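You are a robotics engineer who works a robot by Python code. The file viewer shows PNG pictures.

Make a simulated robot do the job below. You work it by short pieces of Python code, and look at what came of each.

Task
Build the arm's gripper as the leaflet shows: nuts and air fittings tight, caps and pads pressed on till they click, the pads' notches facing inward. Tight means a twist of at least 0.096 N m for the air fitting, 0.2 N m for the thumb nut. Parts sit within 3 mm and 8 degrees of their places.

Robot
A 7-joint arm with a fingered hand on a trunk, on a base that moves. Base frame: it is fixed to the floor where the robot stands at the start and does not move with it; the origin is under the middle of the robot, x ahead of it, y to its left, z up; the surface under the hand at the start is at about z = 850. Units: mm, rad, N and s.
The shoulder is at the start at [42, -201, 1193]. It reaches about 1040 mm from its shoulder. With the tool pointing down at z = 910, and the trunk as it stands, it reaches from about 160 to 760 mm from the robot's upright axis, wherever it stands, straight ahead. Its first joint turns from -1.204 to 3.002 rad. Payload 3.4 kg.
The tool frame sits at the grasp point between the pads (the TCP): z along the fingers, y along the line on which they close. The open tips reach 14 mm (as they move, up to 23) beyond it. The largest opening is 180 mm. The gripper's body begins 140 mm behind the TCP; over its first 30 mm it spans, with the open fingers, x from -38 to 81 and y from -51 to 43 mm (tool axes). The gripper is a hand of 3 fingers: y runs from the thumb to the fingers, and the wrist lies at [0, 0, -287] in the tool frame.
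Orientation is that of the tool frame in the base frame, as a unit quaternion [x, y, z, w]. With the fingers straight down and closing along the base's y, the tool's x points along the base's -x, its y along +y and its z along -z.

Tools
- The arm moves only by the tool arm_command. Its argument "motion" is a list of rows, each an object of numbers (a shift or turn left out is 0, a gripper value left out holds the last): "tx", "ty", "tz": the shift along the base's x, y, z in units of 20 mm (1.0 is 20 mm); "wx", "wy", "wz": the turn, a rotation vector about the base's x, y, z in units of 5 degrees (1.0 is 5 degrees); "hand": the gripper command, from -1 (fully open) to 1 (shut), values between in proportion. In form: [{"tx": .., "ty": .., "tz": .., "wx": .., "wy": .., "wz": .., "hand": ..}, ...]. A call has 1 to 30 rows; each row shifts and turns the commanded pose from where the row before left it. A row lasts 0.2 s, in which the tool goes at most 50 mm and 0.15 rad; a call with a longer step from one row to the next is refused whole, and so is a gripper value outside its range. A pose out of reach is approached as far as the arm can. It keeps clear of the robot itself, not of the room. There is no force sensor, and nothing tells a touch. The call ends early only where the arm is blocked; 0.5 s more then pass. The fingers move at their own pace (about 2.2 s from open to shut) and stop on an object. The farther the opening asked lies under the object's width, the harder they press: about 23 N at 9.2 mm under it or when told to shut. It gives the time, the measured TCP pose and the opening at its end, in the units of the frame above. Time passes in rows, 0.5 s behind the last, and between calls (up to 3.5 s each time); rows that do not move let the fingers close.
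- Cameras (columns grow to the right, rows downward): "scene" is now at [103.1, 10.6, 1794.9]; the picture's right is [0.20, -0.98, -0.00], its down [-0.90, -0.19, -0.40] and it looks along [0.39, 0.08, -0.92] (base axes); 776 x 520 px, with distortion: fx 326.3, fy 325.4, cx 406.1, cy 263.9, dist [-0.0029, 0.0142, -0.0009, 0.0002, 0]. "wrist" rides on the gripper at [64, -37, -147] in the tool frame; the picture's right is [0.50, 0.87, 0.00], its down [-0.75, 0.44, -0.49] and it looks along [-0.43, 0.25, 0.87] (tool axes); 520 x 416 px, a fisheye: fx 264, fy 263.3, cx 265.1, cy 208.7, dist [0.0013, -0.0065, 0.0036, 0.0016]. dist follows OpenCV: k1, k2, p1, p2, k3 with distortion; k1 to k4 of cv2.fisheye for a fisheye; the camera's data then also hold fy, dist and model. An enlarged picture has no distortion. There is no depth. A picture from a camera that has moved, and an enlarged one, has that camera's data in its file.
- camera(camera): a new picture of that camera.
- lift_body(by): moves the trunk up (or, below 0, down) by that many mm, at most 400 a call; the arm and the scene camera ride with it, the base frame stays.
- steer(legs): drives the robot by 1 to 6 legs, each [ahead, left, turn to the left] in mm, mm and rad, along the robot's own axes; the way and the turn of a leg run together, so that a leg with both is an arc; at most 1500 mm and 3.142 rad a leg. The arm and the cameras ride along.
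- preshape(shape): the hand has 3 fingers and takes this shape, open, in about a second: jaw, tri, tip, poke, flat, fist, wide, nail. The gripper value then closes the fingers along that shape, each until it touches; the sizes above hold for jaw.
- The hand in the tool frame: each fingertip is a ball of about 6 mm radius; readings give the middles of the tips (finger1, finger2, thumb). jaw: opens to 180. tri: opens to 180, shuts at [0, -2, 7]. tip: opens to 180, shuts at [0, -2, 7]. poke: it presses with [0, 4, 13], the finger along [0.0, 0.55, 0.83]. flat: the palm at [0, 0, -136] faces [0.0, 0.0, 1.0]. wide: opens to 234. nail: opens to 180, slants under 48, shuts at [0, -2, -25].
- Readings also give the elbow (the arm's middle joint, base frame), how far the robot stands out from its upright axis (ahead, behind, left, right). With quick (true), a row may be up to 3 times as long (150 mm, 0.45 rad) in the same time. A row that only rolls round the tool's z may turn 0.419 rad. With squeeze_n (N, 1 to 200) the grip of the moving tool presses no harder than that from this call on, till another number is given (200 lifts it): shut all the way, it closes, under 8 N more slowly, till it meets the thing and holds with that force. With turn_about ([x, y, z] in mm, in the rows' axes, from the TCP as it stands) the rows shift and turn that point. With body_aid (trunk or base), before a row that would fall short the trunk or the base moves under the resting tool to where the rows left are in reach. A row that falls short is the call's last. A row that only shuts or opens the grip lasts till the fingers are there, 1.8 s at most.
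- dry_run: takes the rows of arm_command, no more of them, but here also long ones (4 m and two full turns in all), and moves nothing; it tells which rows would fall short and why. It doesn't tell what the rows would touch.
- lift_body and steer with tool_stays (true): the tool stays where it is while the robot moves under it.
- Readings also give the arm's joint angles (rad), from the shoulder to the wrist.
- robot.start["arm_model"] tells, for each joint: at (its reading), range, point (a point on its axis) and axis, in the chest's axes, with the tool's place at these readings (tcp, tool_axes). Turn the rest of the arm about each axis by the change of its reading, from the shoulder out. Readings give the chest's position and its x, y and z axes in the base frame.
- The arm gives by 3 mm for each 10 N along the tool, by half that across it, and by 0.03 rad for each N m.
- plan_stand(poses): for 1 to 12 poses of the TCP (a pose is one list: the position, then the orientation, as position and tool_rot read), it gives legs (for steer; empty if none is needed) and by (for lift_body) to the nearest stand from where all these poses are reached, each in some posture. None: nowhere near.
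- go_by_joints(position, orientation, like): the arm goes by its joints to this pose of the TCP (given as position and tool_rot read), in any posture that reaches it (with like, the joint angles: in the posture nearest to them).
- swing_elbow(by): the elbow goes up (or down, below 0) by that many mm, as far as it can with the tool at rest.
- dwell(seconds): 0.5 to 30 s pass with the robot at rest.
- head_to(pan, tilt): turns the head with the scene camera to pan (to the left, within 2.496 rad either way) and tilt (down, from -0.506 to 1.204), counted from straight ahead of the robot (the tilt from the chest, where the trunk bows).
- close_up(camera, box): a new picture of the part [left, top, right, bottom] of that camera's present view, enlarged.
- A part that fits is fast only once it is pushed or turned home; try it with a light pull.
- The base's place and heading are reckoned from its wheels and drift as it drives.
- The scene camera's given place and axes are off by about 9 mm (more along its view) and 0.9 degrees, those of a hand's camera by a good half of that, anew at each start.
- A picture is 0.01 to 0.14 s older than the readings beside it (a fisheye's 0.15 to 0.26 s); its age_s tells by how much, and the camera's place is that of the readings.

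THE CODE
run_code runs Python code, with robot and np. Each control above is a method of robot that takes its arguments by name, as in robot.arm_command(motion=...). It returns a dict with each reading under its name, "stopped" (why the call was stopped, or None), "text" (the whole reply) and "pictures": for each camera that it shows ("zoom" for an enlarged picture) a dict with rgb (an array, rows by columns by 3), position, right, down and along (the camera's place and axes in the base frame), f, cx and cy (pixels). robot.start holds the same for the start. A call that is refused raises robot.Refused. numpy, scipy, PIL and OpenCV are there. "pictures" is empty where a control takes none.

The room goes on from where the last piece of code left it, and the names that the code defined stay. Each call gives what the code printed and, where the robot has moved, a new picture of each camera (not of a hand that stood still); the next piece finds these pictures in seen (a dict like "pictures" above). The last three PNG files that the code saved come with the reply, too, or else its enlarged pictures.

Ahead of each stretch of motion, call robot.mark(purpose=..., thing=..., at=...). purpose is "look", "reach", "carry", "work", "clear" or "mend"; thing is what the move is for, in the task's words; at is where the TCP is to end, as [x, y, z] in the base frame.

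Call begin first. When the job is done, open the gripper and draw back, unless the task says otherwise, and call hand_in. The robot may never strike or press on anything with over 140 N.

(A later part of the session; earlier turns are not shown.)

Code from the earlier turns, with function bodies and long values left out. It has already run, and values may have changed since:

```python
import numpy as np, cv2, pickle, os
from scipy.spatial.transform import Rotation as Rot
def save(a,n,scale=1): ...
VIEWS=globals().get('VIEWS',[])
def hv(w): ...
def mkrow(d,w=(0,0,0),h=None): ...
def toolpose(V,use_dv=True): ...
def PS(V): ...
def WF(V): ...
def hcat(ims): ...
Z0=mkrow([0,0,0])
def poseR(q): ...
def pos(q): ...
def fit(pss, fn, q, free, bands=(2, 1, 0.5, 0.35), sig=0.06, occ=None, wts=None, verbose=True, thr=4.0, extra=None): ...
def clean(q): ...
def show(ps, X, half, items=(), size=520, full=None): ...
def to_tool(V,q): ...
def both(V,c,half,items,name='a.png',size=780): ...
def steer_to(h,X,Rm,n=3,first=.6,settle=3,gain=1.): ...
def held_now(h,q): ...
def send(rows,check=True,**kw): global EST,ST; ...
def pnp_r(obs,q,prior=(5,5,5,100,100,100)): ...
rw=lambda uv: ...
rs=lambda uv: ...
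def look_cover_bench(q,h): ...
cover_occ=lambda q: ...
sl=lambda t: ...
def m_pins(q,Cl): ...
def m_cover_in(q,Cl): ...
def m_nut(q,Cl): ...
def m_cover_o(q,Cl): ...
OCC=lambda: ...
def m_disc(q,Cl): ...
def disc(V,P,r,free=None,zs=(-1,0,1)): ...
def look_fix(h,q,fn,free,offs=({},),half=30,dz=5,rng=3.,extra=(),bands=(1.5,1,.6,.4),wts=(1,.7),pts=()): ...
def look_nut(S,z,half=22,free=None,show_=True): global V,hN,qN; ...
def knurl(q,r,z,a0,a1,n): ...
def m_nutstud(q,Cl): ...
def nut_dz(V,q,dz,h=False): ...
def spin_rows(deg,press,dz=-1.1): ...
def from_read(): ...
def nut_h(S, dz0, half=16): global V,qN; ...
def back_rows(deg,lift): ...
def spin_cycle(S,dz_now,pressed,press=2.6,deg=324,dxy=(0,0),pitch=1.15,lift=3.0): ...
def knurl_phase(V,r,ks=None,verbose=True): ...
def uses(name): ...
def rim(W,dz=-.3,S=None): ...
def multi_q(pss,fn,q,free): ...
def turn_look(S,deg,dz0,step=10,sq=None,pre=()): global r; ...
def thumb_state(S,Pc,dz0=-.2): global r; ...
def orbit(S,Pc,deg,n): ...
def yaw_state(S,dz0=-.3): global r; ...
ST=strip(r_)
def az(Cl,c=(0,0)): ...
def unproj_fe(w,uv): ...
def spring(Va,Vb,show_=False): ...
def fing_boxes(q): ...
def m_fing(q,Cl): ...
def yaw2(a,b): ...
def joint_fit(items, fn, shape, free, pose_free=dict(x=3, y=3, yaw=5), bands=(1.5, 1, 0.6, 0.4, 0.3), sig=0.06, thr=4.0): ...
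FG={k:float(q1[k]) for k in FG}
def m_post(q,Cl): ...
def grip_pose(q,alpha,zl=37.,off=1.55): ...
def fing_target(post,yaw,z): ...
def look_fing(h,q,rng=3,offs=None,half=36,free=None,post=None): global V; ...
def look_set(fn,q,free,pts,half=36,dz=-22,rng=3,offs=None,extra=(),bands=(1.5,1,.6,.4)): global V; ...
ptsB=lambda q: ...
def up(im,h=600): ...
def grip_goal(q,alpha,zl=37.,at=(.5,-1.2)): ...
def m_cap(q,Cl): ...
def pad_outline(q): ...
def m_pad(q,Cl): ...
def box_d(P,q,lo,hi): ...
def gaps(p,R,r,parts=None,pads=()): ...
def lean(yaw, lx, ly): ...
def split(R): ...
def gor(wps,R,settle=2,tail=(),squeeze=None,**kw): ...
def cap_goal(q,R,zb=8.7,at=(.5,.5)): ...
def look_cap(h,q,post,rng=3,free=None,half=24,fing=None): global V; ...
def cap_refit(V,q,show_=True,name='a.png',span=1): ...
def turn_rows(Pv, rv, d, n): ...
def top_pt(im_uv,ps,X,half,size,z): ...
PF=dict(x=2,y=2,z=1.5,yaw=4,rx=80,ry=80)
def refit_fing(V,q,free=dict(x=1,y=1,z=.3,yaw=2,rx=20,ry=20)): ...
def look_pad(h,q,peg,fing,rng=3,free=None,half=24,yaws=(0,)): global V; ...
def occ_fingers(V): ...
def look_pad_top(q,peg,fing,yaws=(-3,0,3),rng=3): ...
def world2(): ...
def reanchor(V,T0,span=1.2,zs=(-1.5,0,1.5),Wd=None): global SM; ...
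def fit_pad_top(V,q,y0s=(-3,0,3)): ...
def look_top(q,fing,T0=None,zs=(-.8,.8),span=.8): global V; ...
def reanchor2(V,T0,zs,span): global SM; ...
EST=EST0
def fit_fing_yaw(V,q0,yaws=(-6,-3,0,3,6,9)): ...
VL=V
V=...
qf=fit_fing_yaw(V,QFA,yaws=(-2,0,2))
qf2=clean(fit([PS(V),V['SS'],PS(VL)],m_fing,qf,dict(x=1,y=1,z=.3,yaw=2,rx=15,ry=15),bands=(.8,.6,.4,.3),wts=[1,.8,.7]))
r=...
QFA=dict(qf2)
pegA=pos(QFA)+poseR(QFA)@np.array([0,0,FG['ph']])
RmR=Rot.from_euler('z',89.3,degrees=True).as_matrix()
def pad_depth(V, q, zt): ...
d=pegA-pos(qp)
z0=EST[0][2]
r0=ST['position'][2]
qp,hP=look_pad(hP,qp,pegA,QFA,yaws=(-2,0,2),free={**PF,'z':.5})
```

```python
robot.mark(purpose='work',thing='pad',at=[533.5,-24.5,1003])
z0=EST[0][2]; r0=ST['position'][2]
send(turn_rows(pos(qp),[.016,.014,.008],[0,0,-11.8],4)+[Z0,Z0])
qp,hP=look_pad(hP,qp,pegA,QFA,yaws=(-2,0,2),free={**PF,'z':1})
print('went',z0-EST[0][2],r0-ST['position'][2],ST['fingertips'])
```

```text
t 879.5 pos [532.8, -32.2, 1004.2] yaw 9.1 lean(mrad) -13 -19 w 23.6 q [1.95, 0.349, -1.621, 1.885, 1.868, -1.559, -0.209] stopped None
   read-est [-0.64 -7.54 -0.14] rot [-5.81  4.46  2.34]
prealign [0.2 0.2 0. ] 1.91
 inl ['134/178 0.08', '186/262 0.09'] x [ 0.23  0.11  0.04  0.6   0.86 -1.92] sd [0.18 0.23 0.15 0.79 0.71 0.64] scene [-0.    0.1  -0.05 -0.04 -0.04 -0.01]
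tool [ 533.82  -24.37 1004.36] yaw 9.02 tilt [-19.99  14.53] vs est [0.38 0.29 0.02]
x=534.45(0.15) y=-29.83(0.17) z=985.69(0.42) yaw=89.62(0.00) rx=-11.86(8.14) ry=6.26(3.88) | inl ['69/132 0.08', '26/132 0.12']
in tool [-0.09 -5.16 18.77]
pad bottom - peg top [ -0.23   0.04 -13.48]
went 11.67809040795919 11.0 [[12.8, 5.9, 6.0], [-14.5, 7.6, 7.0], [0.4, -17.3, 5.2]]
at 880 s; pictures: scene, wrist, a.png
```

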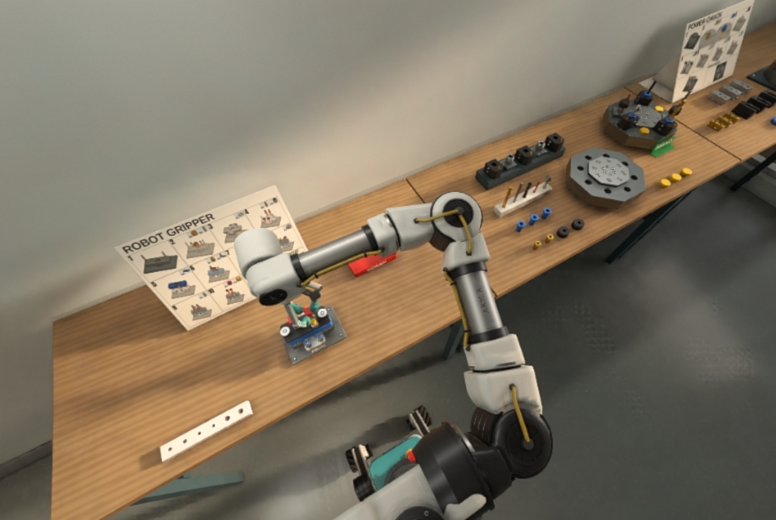

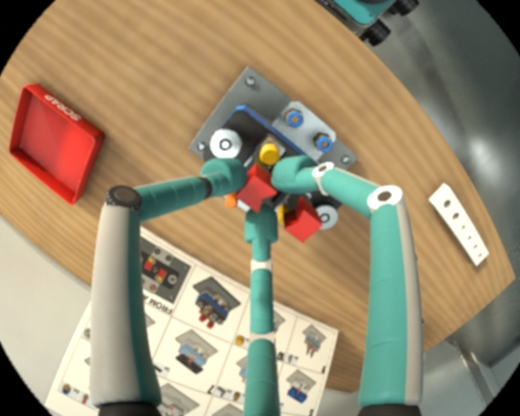

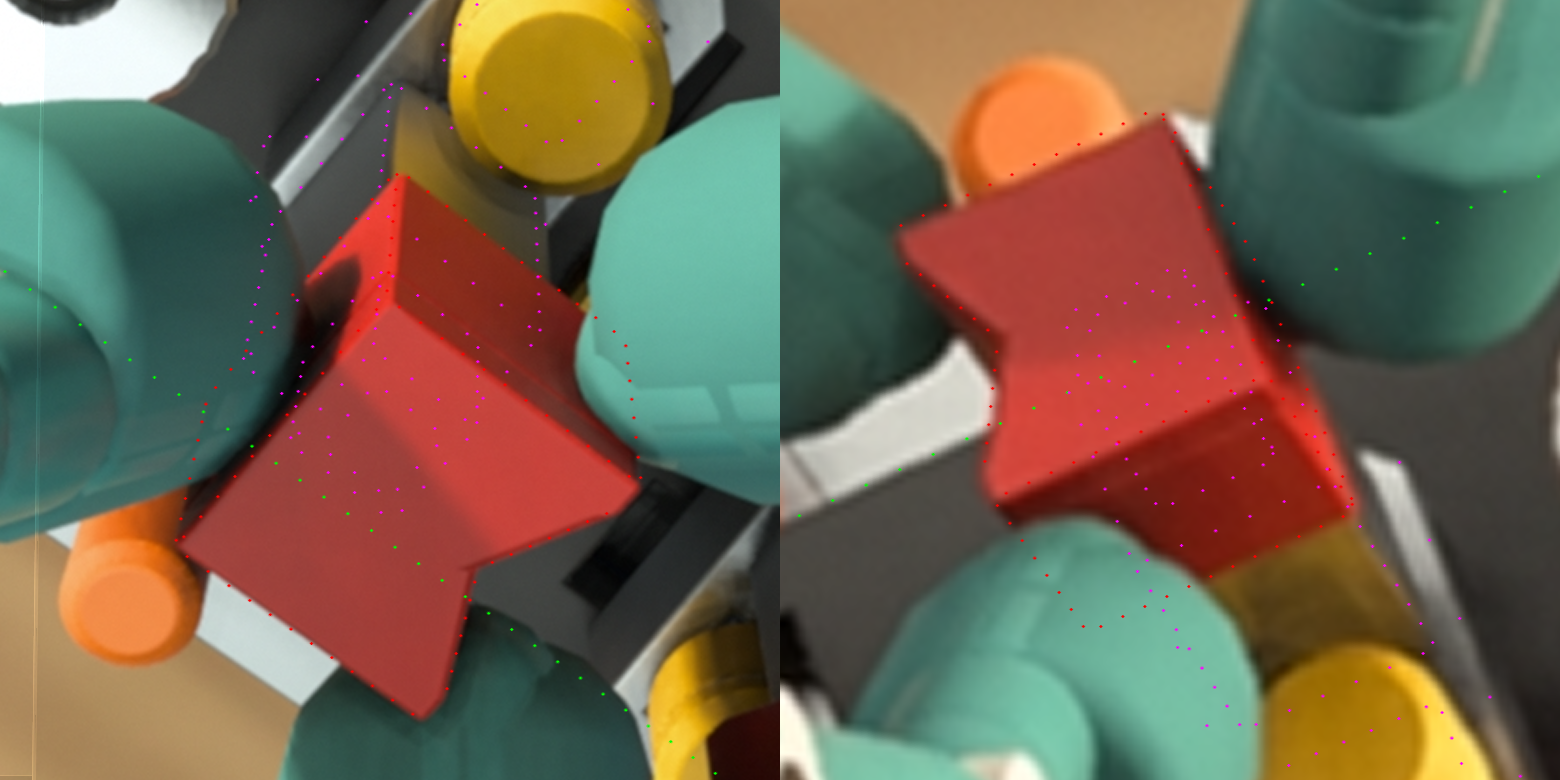

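```python
z0=EST[0][2]; r0=ST['position'][2]
send([mkrow([0,0,-1.6])]*3+[Z0,Z0],squeeze_n=6.5)
EST[0][2]+=2
qp,hP=look_pad(None,{**qp,'z':984.8},pegA,QFA,yaws=(-3,0,3),free={**PF,'z':1},rng=4)
print('went',z0-EST[0][2],r0-ST['position'][2],ST['fingertips'])
```

```text
t 880.7 pos [532.5, -31.8, 1001.4] yaw 9.1 lean(mrad) -11 -19 w 23.5 q [1.944, 0.349, -1.623, 1.888, 1.859, -1.555, -0.208] stopped None
   read-est [-1.32 -7.43  1.84] rot [ 1.11 -3.98  0.77]
prealign [-0.2   0.15  0.7 ] 2.05
prealign [-0.15 -0.15  0.  ] 1.85
 inl ['136/168 0.08', '177/258 0.09'] x [ 0.53 -0.25 -0.39  1.15  1.5  -0.34] sd [0.18 0.23 0.13 0.8  0.72 0.63] scene [-0.04 -0.05 -0.02 -0.01 -0.08  0.03]
tool [ 533.78  -24.47 1001.83] yaw 9.03 tilt [-16.16  10.78] vs est [-0.03 -0.1   0.27]
x=534.85(0.16) y=-29.26(0.16) z=983.72(0.39) yaw=87.31(0.00) rx=8.99(6.48) ry=-5.02(5.10) | inl ['71/132 0.08', '25/132 0.11']
in tool [-0.54 -4.65 18.18]
pad bottom - peg top [  0.18   0.61 -15.45]
went 2.5280579918877493 2.800000000000068 [[12.3, 6.6, 5.8], [-13.5, 7.8, 5.7], [0.4, -17.3, 5.2]]
at 881 s; pictures: scene, wrist, a.png
```

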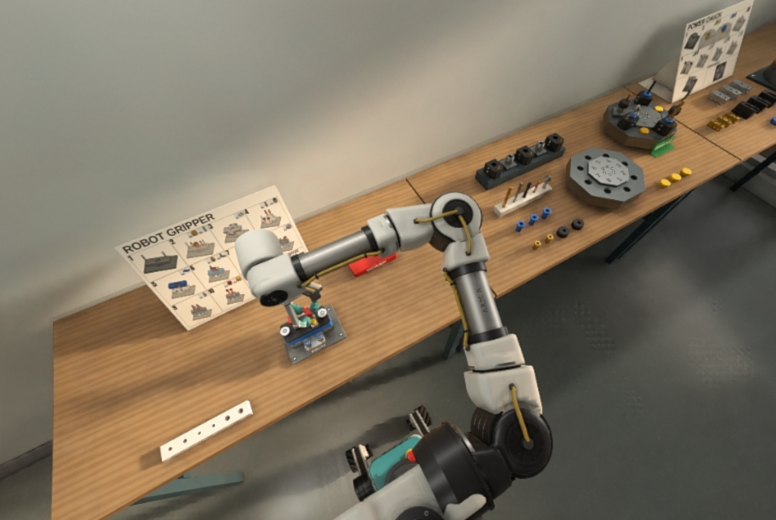

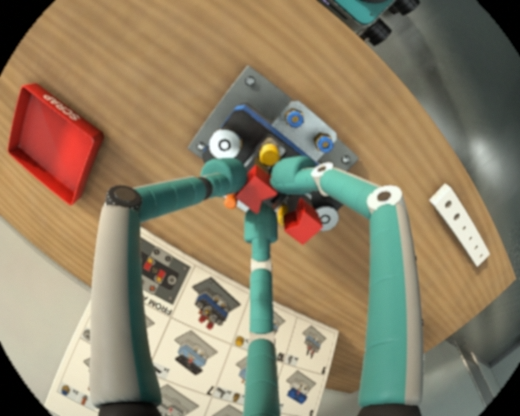

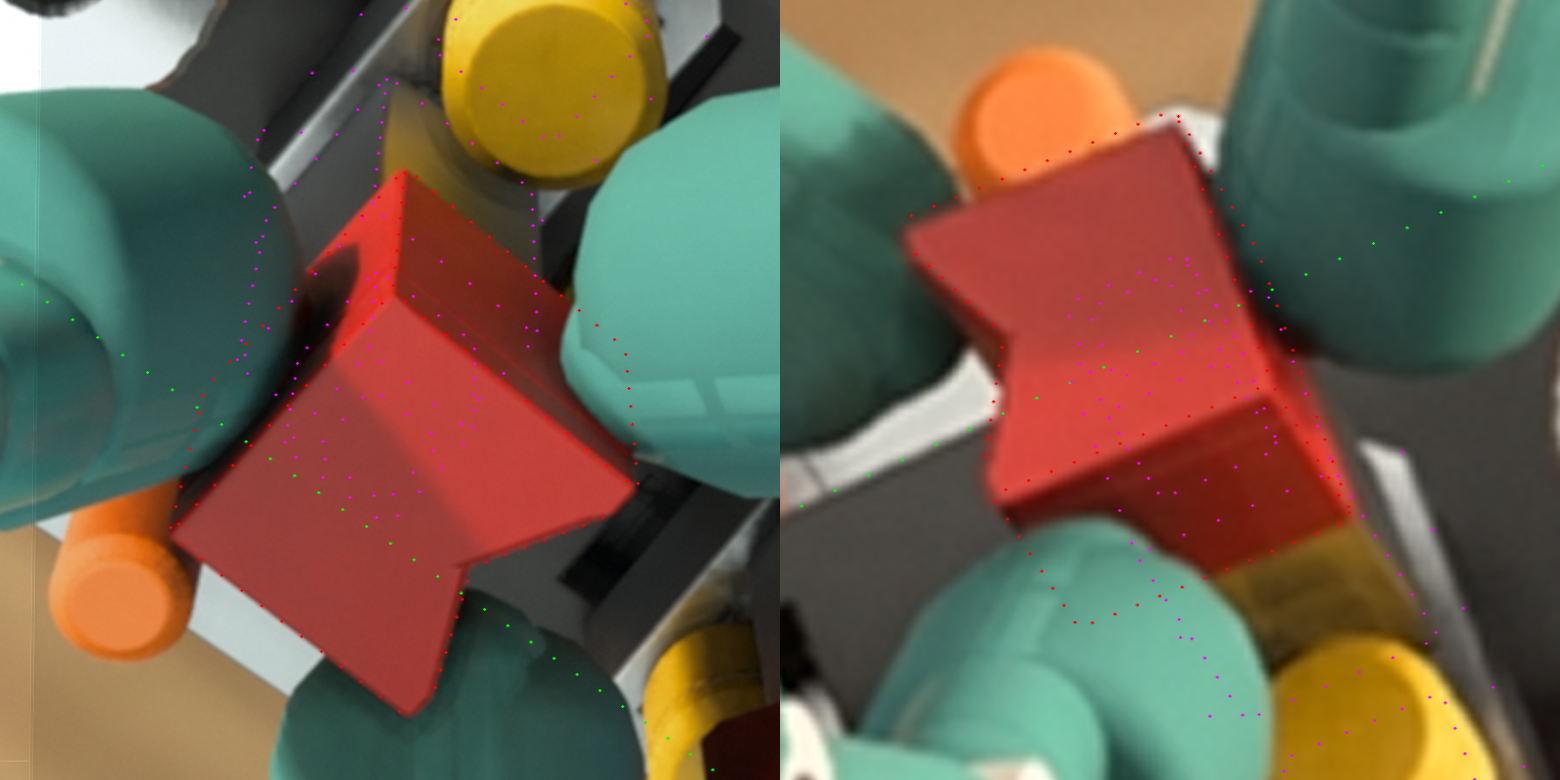

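```python
z1=EST[0][2]; r1=ST['position'][2]
send(turn_rows(pegA,[0,0,np.radians(1.5)],[0,0,-3.6],3)+[Z0,Z0],squeeze_n=8.5)
EST[0][2]+=2.4
qp,hP=look_pad(None,{**qp,'z':984.6},pegA,QFA,yaws=(-3,0,3),free={**PF,'z':.7},rng=4)
print('went',z1-EST[0][2],r1-ST['position'][2],ST['fingertips'])
```

```text
t 881.9 pos [532.7, -31.9, 1001.1] yaw 10.6 lean(mrad) -5 -16 w 24.7 q [1.979, 0.353, -1.639, 1.895, 1.876, -1.538, -0.234] stopped None
   read-est [-0.94 -7.41  2.87] rot [-0.04 -5.85  0.46]
prealign [-0.55 -0.2  -0.7 ] 2.01
prealign [0.2 0.2 0. ] 1.87
 inl ['136/176 0.10', '168/249 0.10'] x [ 0.27 -0.47 -0.14  1.56  1.37 -1.42] sd [0.17 0.26 0.14 0.92 0.68 0.58] scene [ 0.05  0.02  0.02 -0.01 -0.06 -0.  ]
tool [533.42 -24.8  999.78] yaw 10.54 tilt [-15.49   4.4 ] vs est [-0.22 -0.31 -0.85]
x=534.78(0.14) y=-29.62(0.11) z=984.06(0.32) yaw=86.94(0.34) rx=-9.37(5.40) ry=-7.85(5.52) | inl ['71/132 0.07', '24/132 0.12']
in tool [-0.57 -4.76 15.78]
pad bottom - peg top [  0.11   0.25 -15.1 ]
went 2.0533733723160594 0.2999999999999545 [[10.4, 6.9, 5.7], [-11.8, 7.9, 6.1], [0.4, -17.3, 5.2]]
at 882 s; pictures: scene, wrist, a.png
```

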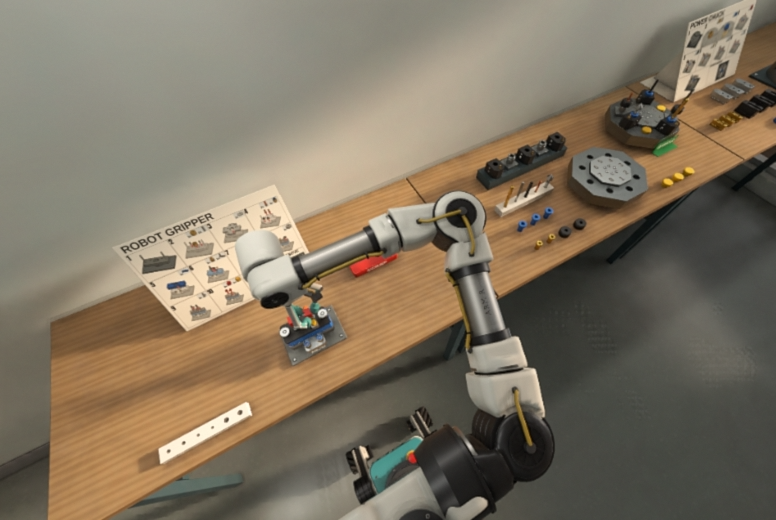

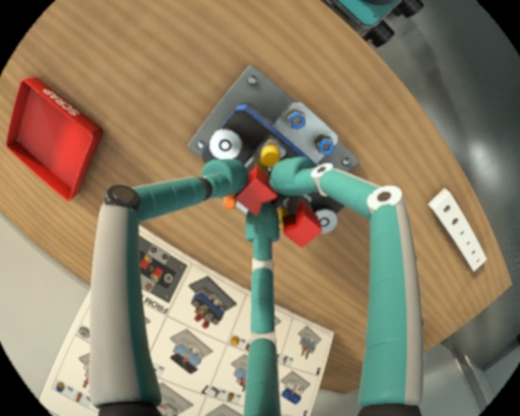

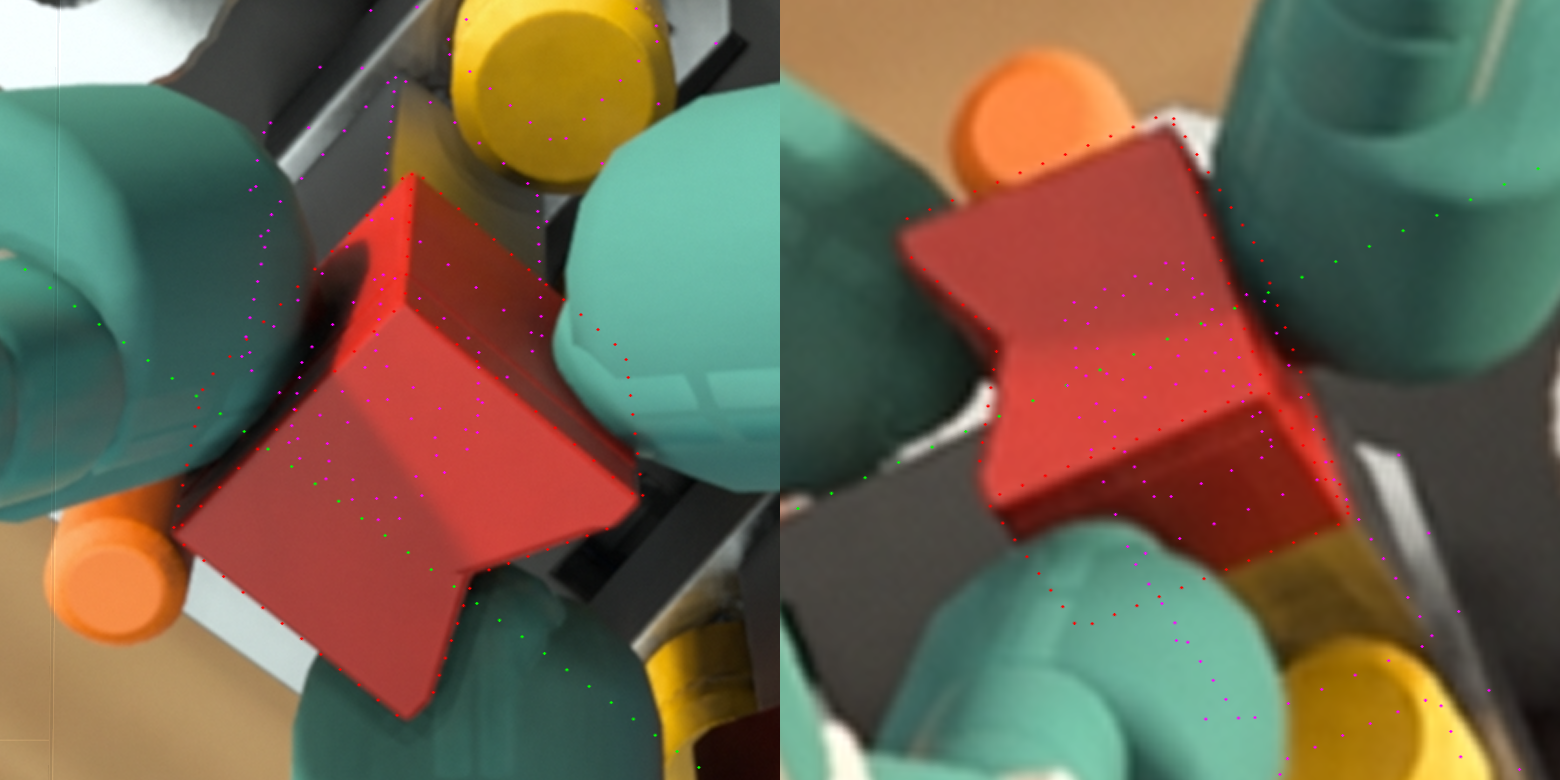

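```python
z2=EST[0][2]; r2=ST['position'][2]
send([mkrow([0,0,2.1])]*4+[Z0,Z0],squeeze_n=7.5)
EST[0][2]=ST['position'][2]+.3
qp,hP=look_pad(None,{**qp,'z':985.},pegA,QFA,yaws=(-3,0,3),free={**PF,'z':2.5},rng=4)
print('rose',EST[0][2]-z2,ST['position'][2]-r2,ST['fingertips'])
ims=[show(PS(Vv),np.array([532,-31,990.]),20,[],size=520,full=WF(Vv)) for Vv in VIEWS[-3:]]
ims2=[show(Vv['SS'],np.array([532,-31,990.]),20,[],size=520) for Vv in VIEWS[-3:]]
save(np.vstack([hcat(ims),hcat(ims2)]),'b.png')
```

```text
t 883.2 pos [531.9, -32.2, 1003.5] yaw 10.6 lean(mrad) -10 -17 w 22.5 q [1.983, 0.351, -1.634, 1.89, 1.885, -1.545, -0.236] stopped None
   read-est [-1.52 -7.4  -4.68] rot [-1.54  6.08  0.17]
prealign [ 0.5   0.15 -0.7 ] 2.05
prealign [ 0.2  -0.15  0.  ] 1.83
 inl ['132/174 0.09', '184/250 0.09'] x [ 0.23 -0.06 -0.44  1.25  0.96 -1.11] sd [0.18 0.29 0.14 0.97 0.72 0.63] scene [-0.06 -0.   -0.01  0.01 -0.06 -0.02]
tool [ 534.25  -24.73 1002.66] yaw 10.49 tilt [-16.28   8.88] vs est [ 0.83  0.07 -1.14]
x=536.32(0.14) y=-29.47(0.15) z=983.16(0.33) yaw=86.18(0.27) rx=28.96(6.36) ry=-11.51(5.31) | inl ['65/132 0.08', '43/132 0.11']
in tool [-1.4  -4.75 19.55]
pad bottom - peg top [  1.64   0.4  -16.  ]
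rose 2.880800896520441 2.3999999999999773 [[11.7, 7.2, 5.6], [-13.0, 6.9, 7.7], [0.4, -17.7, 7.0]]
at 883 s; pictures: scene, wrist, a.png, b.png
```

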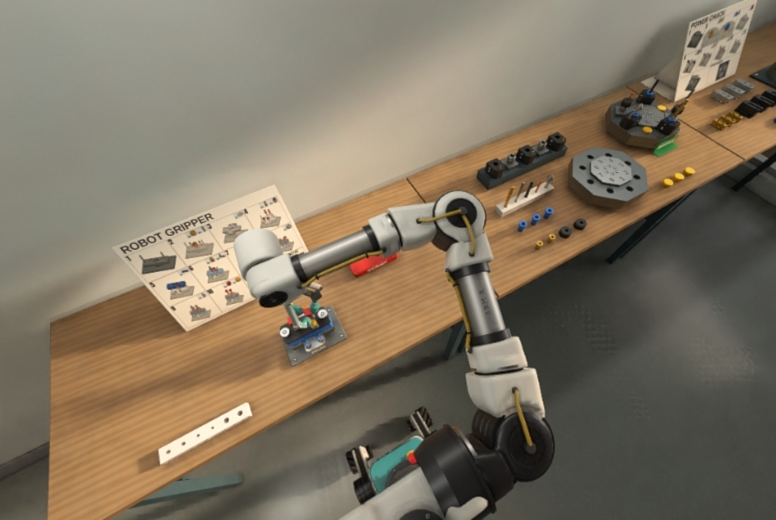

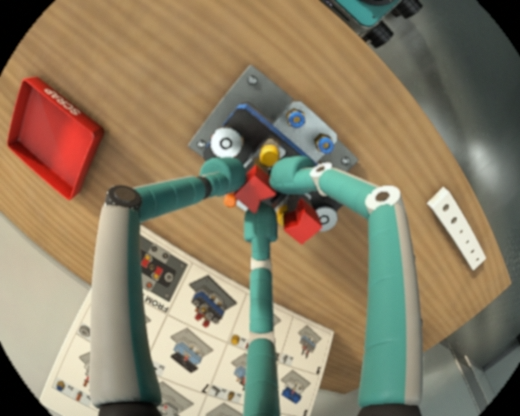

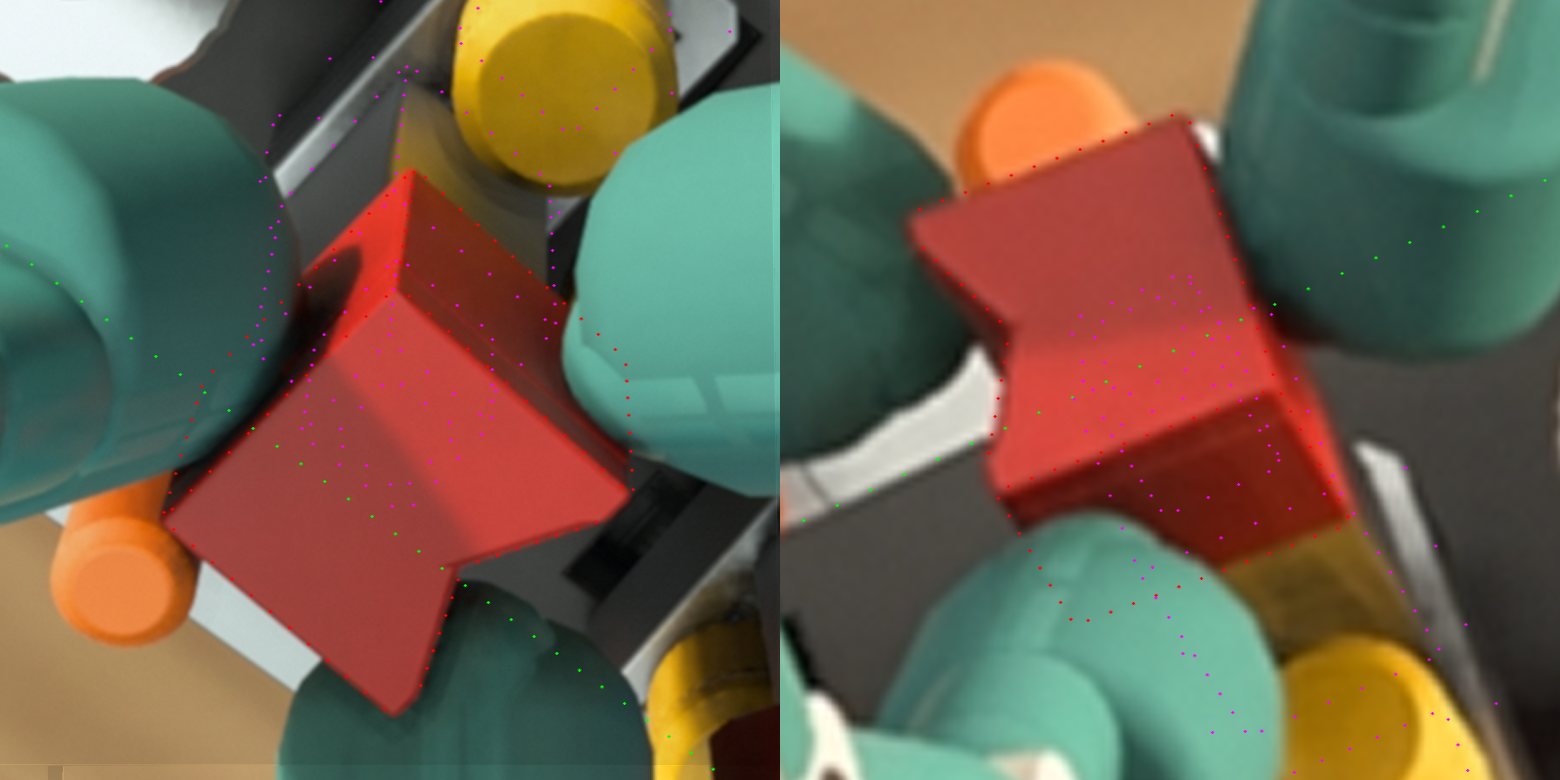

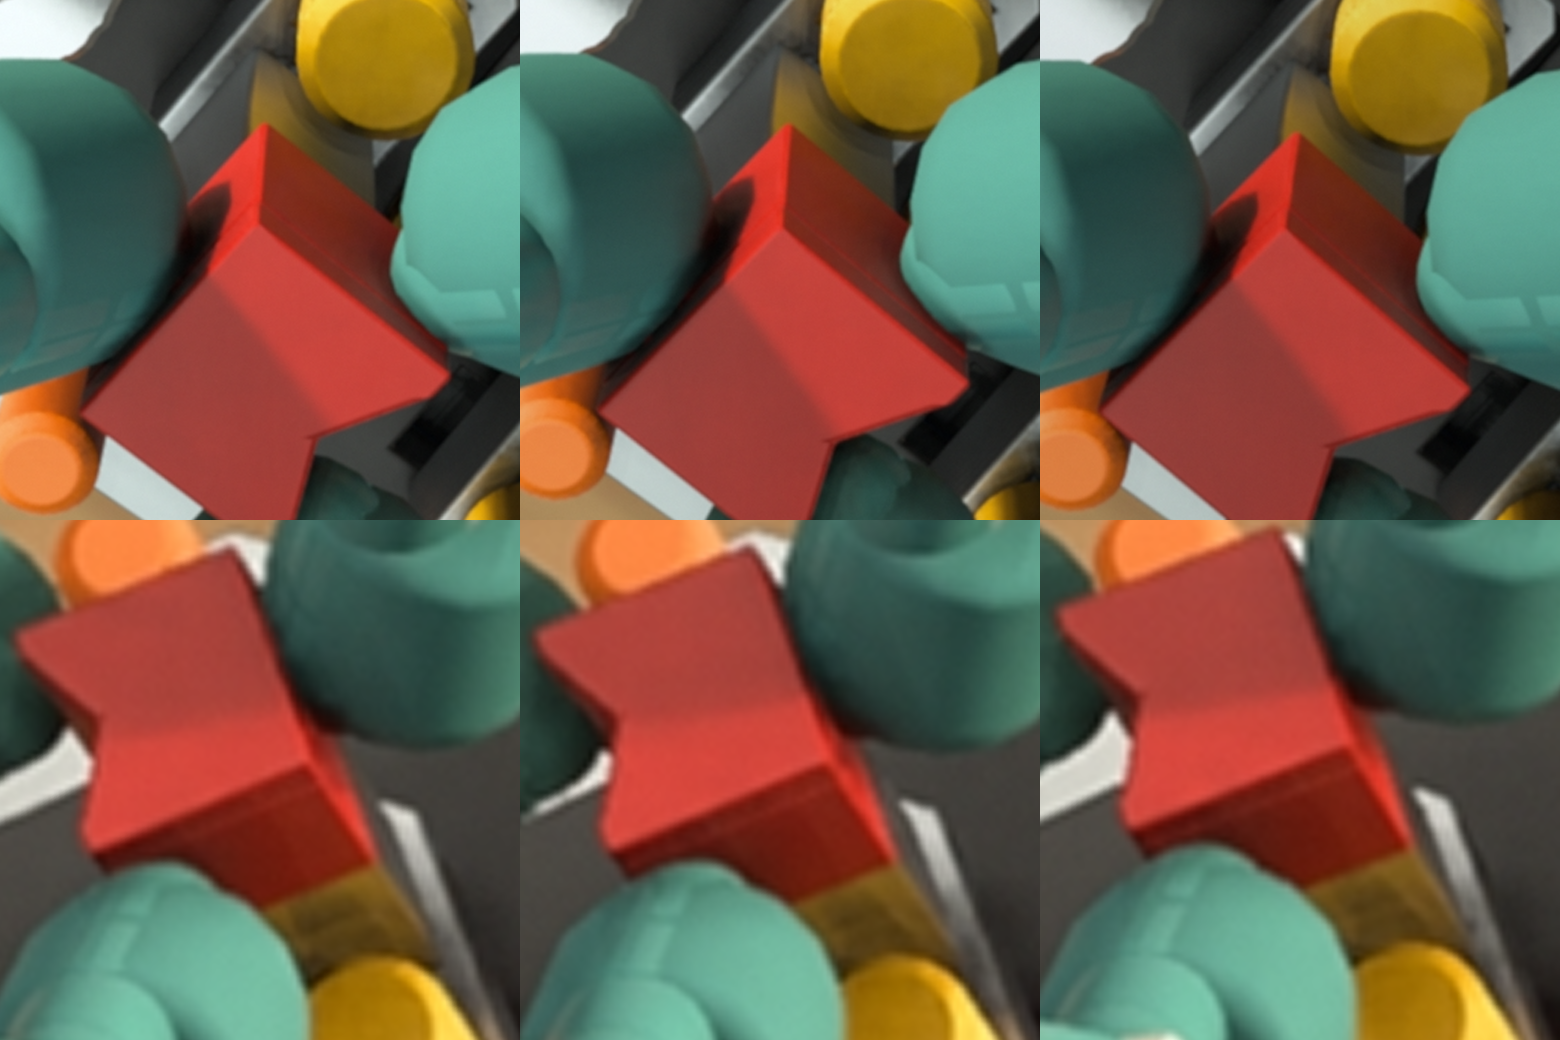

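```python
z3=EST[0][2]; r3=ST['position'][2]
send([mkrow([0,0,1.1])]*2+[Z0,Z0])
EST[0][2]=ST['position'][2]-.3
qp,hP=look_pad(None,{**qp,'x':535.6,'y':-29.7,'z':985.,'rx':0,'ry':0},pegA,QFA,yaws=(-2,0,2),free={**PF,'z':2.5},rng=4)
print('rose',EST[0][2]-z3,ST['position'][2]-r3,ST['fingertips'])
ims=[show(PS(Vv),np.array([530,-31,985.]),20,[],size=520,full=WF(Vv)) for Vv in VIEWS[-3:]]
ims2=[show(Vv['SS'],np.array([530,-31,980.]),20,[],size=520) for Vv in VIEWS[-3:]]
save(np.vstack([hcat(ims),hcat(ims2)]),'a.png')
```

```text
t 884.2 pos [533.0, -31.6, 1004.0] yaw 10.6 lean(mrad) -10 -17 w 23.0 q [1.984, 0.351, -1.63, 1.89, 1.888, -1.546, -0.234] stopped None
   read-est [-1.25 -6.87 -0.86] rot [-0.74  1.62  1.09]
prealign [-0.9   0.15  0.7 ] 2.01
prealign [-0.15  0.2   0.  ] 1.88
 inl ['120/171 0.08', '181/255 0.09'] x [ 0.26  0.09 -0.46 -0.03  0.42 -0.43] sd [0.2  0.29 0.13 0.94 0.84 0.69] scene [-0.05 -0.    0.01  0.04 -0.1  -0.02]
tool [ 533.42  -24.32 1003.92] yaw 10.46 tilt [-17.07   8.36] vs est [-0.83  0.41  0.22]
x=535.02(0.14) y=-29.38(0.11) z=985.46(0.35) yaw=84.57(0.29) rx=-8.32(4.86) ry=-21.65(5.11) | inl ['74/132 0.07', '43/132 0.13']
in tool [-0.86 -4.99 18.53]
pad bottom - peg top [  0.34   0.49 -13.71]
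rose 1.2577016232395408 0.5 [[12.4, 6.6, 5.9], [-13.0, 6.9, 7.7], [-0.8, -17.6, 6.5]]
at 884 s; pictures: scene, wrist, a.png
```

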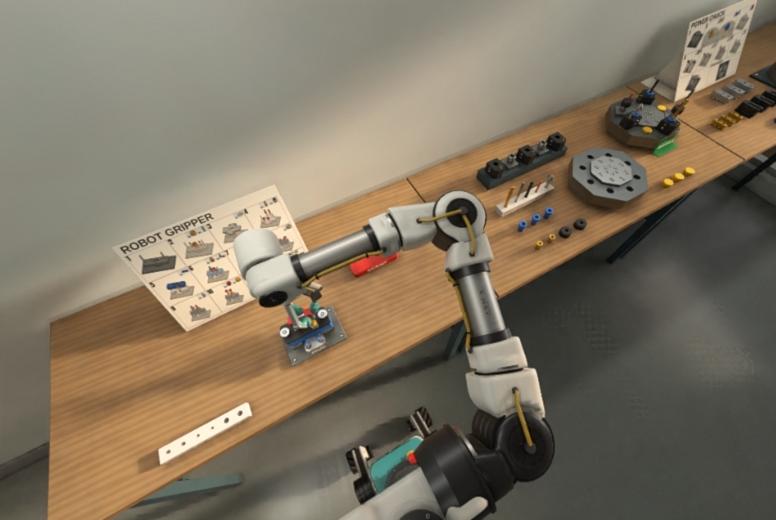

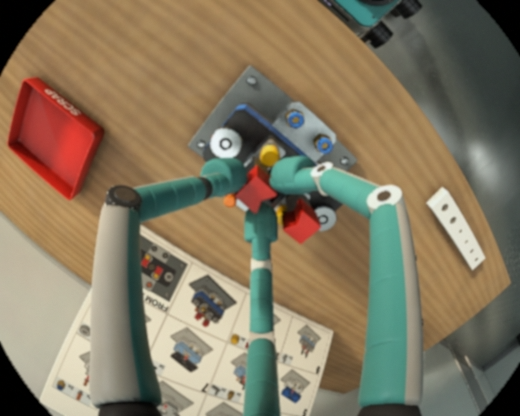

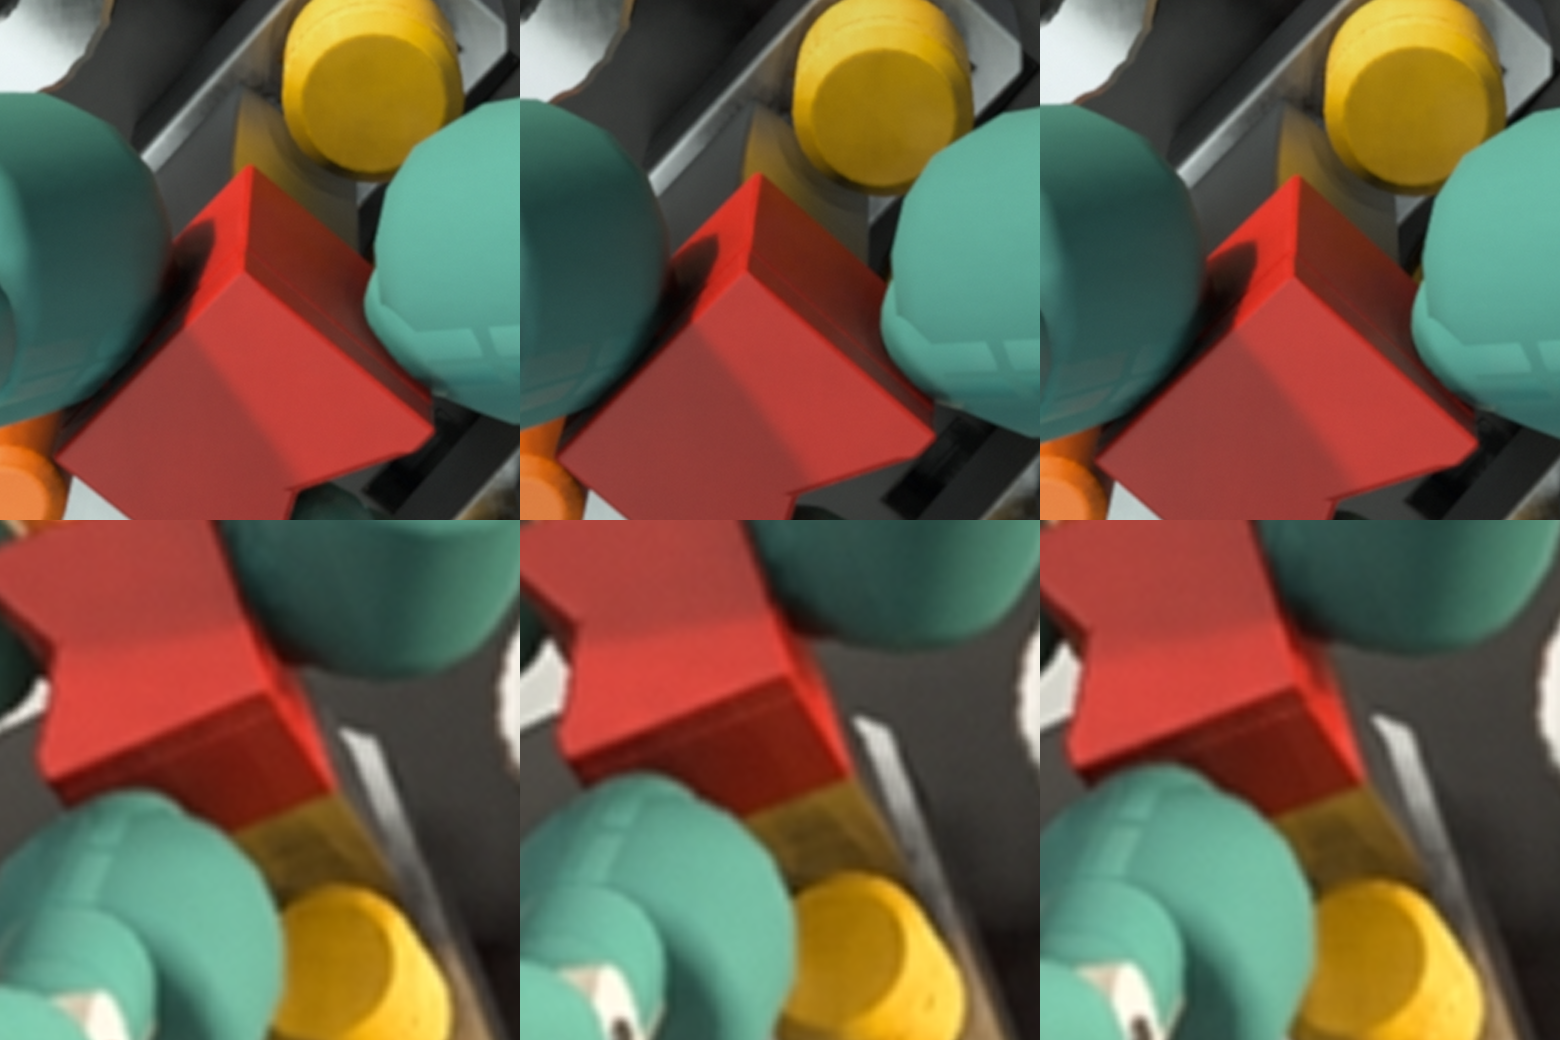

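```python
qf=fit_fing_yaw(V,QFA,yaws=(-4,-2,0))
pinA=np.array([518.7,-29.4,943.])
EST[0]=EST[0]+[0,0,2.5]
send(turn_rows(pinA,[0,0,np.radians(4.5)],[0,-.6,-2.7],3)+[Z0,Z0],squeeze_n=4.5)
qp,hP=look_pad(None,{**qp,'x':534.9,'y':-29.3,'z':984.6,'yaw':87.5,'rx':0,'ry':0},pegA,QFA,yaws=(-2,0,2),free=dict(x=1,y=1,z=.7,yaw=4,rx=30,ry=30),rng=4)
qf=fit_fing_yaw(V,QFA,yaws=(-2,0,2))
```

```text
86 {'x': 535.39, 'y': -29.35, 'z': 942.68, 'yaw': 176.36, 'rx': -6.17, 'ry': -12.11}
82 {'x': 535.37, 'y': -29.7, 'z': 942.65, 'yaw': 175.13, 'rx': 10.56, 'ry': -7.06}
79 {'x': 535.43, 'y': -29.39, 'z': 942.55, 'yaw': 176.09, 'rx': -2.55, 'ry': -18.29}
t 885.4 pos [531.0, -30.6, 1002.4] yaw 15.3 lean(mrad) -10 -15 w 23.3 q [1.972, 0.351, -1.621, 1.892, 1.88, -1.553, -0.314] stopped None
   read-est [-1.97 -6.82 -1.32] rot [2.25 3.13 5.69]
prealign [-0.2  0.5 -0.7] 1.96
prealign [ 0.2  -0.15  0.  ] 1.78
 inl ['104/164 0.09', '170/247 0.09'] x [-0.24 -0.27 -0.04  0.83 -0.2  -0.62] sd [0.21 0.19 0.17 0.73 0.95 0.76] scene [-0.02 -0.    0.02  0.01 -0.11 -0.04]
tool [ 532.79  -23.6  1003.03] yaw 15.35 tilt [-13.45   8.26] vs est [-0.18  0.18 -0.68]
x=535.06(0.11) y=-28.45(0.10) z=984.69(0.27) yaw=89.06(0.31) rx=-9.56(4.78) ry=-21.43(4.42) | inl ['76/132 0.07', '28/132 0.09']
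in tool [-1.12 -5.08 18.38]
pad bottom - peg top [  0.39   1.42 -14.47]
77 {'x': 535.63, 'y': -28.88, 'z': 942.6, 'yaw': 179.92, 'rx': -6.22, 'ry': -22.78}
76 {'x': 535.59, 'y': -28.72, 'z': 942.7, 'yaw': 180.04, 'rx': 7.97, 'ry': -9.24}
75 {'x': 535.64, 'y': -28.74, 'z': 942.57, 'yaw': 180.19, 'rx': -2.71, 'ry': -24.32}
at 885 s; pictures: scene, wrist, a.png
```

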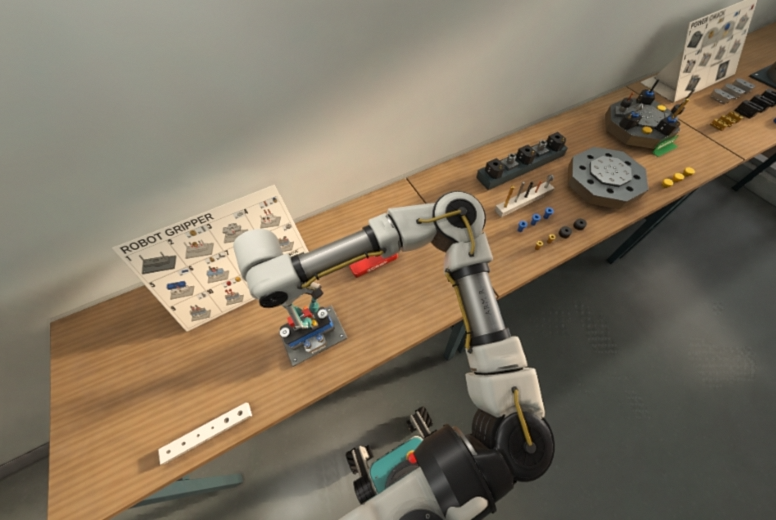

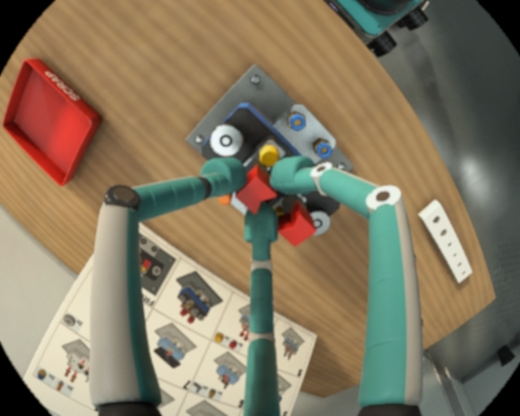

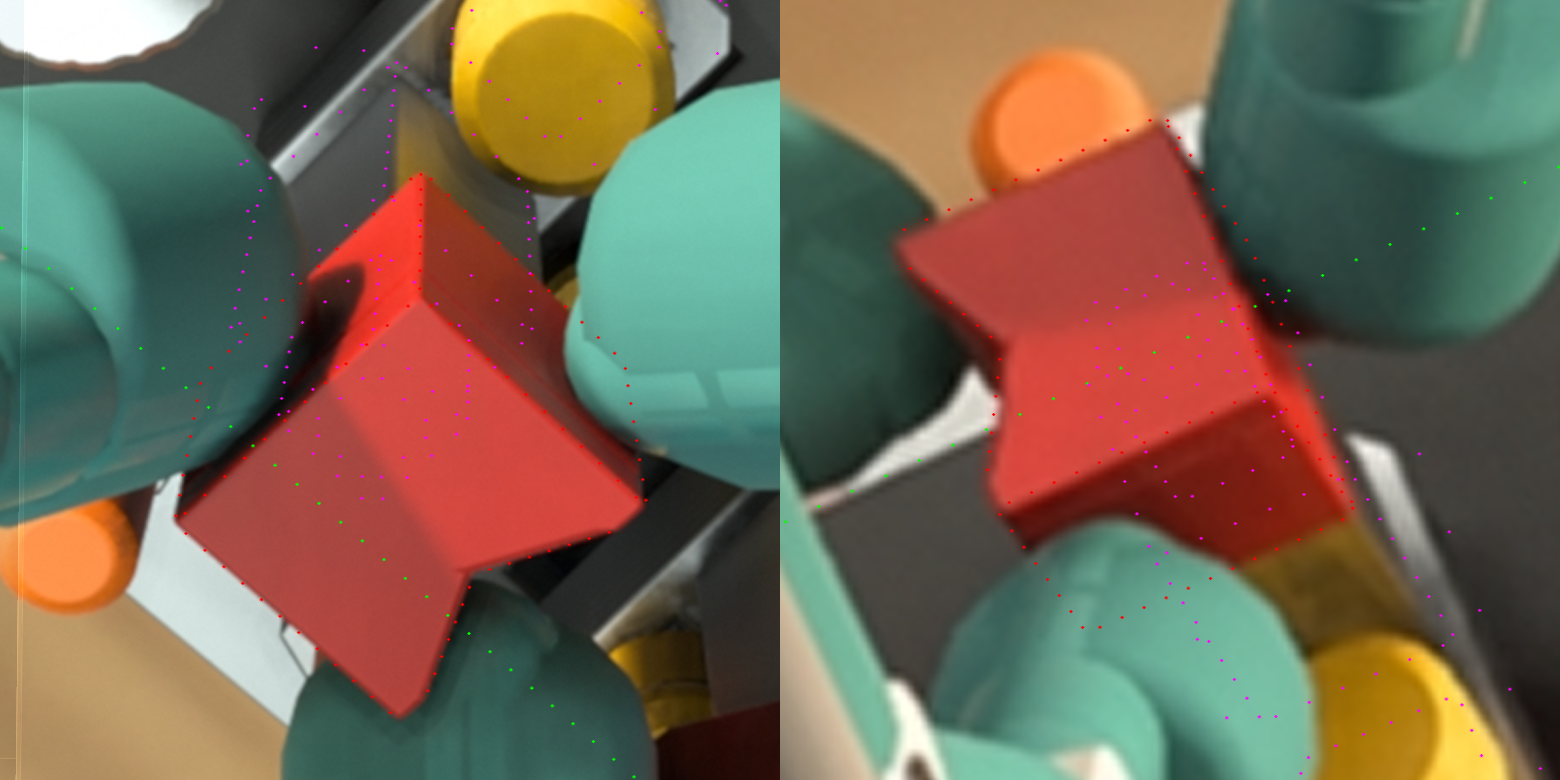

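```python
QFA=dict(qf); QFA.update(x=535.3,y=-28.7,z=942.65,yaw=180.,rx=0,ry=-10)
robot.mark(purpose='clear',thing='pad',at=[470,-150,1090])
send([mkrow([0,0,0],h=hv(33)),Z0,mkrow([.3,-.5,4]),mkrow([.3,-.5,9]),mkrow([0,0,13]),mkrow([-2,-3,14],h=hv(70)),mkrow([-3,-4,8]),Z0,Z0])
qp,hP=look_pad(None,{**qp,'x':535.,'y':-28.7,'z':984.6,'yaw':88.5,'rx':0,'ry':-10},pegA,QFA,yaws=(-2,0,2),free=dict(x=1,y=1,z=.7,yaw=4,rx=30,ry=30),rng=4,half=30)
QPR=dict(qp); qf=fit_fing_yaw(V,QFA,yaws=(-2,0,2))
```

```text
t 888.1 pos [527.0, -38.7, 1053.2] yaw 15.3 lean(mrad) -10 -15 w 69.5 q [2.049, 0.365, -1.574, 1.866, 1.969, -1.613, -0.335] stopped None
   read-est [-1.39 -7.1   2.17] rot [-2.03  1.75 -1.14]
prealign [0.5 0.5 0.7] 2.18
prealign [ 0.2  -0.15  0.  ] 1.99
 inl ['124/186 0.10', '191/262 0.09'] x [-0.33 -0.05  0.08  0.94  0.17 -1.62] sd [0.25 0.32 0.16 0.93 0.78 0.73] scene [-0.02 -0.04  0.01  0.01 -0.1  -0.07]
tool [ 528.81  -31.25 1051.85] yaw 15.23 tilt [-13.28   9.25] vs est [0.42 0.36 0.82]
x=535.59(0.09) y=-28.05(0.07) z=983.40(0.24) yaw=88.54(0.24) rx=-2.23(4.03) ry=-12.33(4.10) | inl ['80/132 0.09', '56/132 0.08']
in tool [-8.23  2.01 68.33]
pad bottom - peg top [  0.92   1.82 -15.76]
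90 {'x': 535.63, 'y': -28.26, 'z': 942.65, 'yaw': 179.79, 'rx': 13.99, 'ry': -22.08}
88 {'x': 535.63, 'y': -28.25, 'z': 942.64, 'yaw': 179.8, 'rx': 14.3, 'ry': -21.97}
87 {'x': 535.64, 'y': -28.27, 'z': 942.54, 'yaw': 179.68, 'rx': 13.18, 'ry': -18.73}
at 888 s; pictures: scene, wrist, a.png
```

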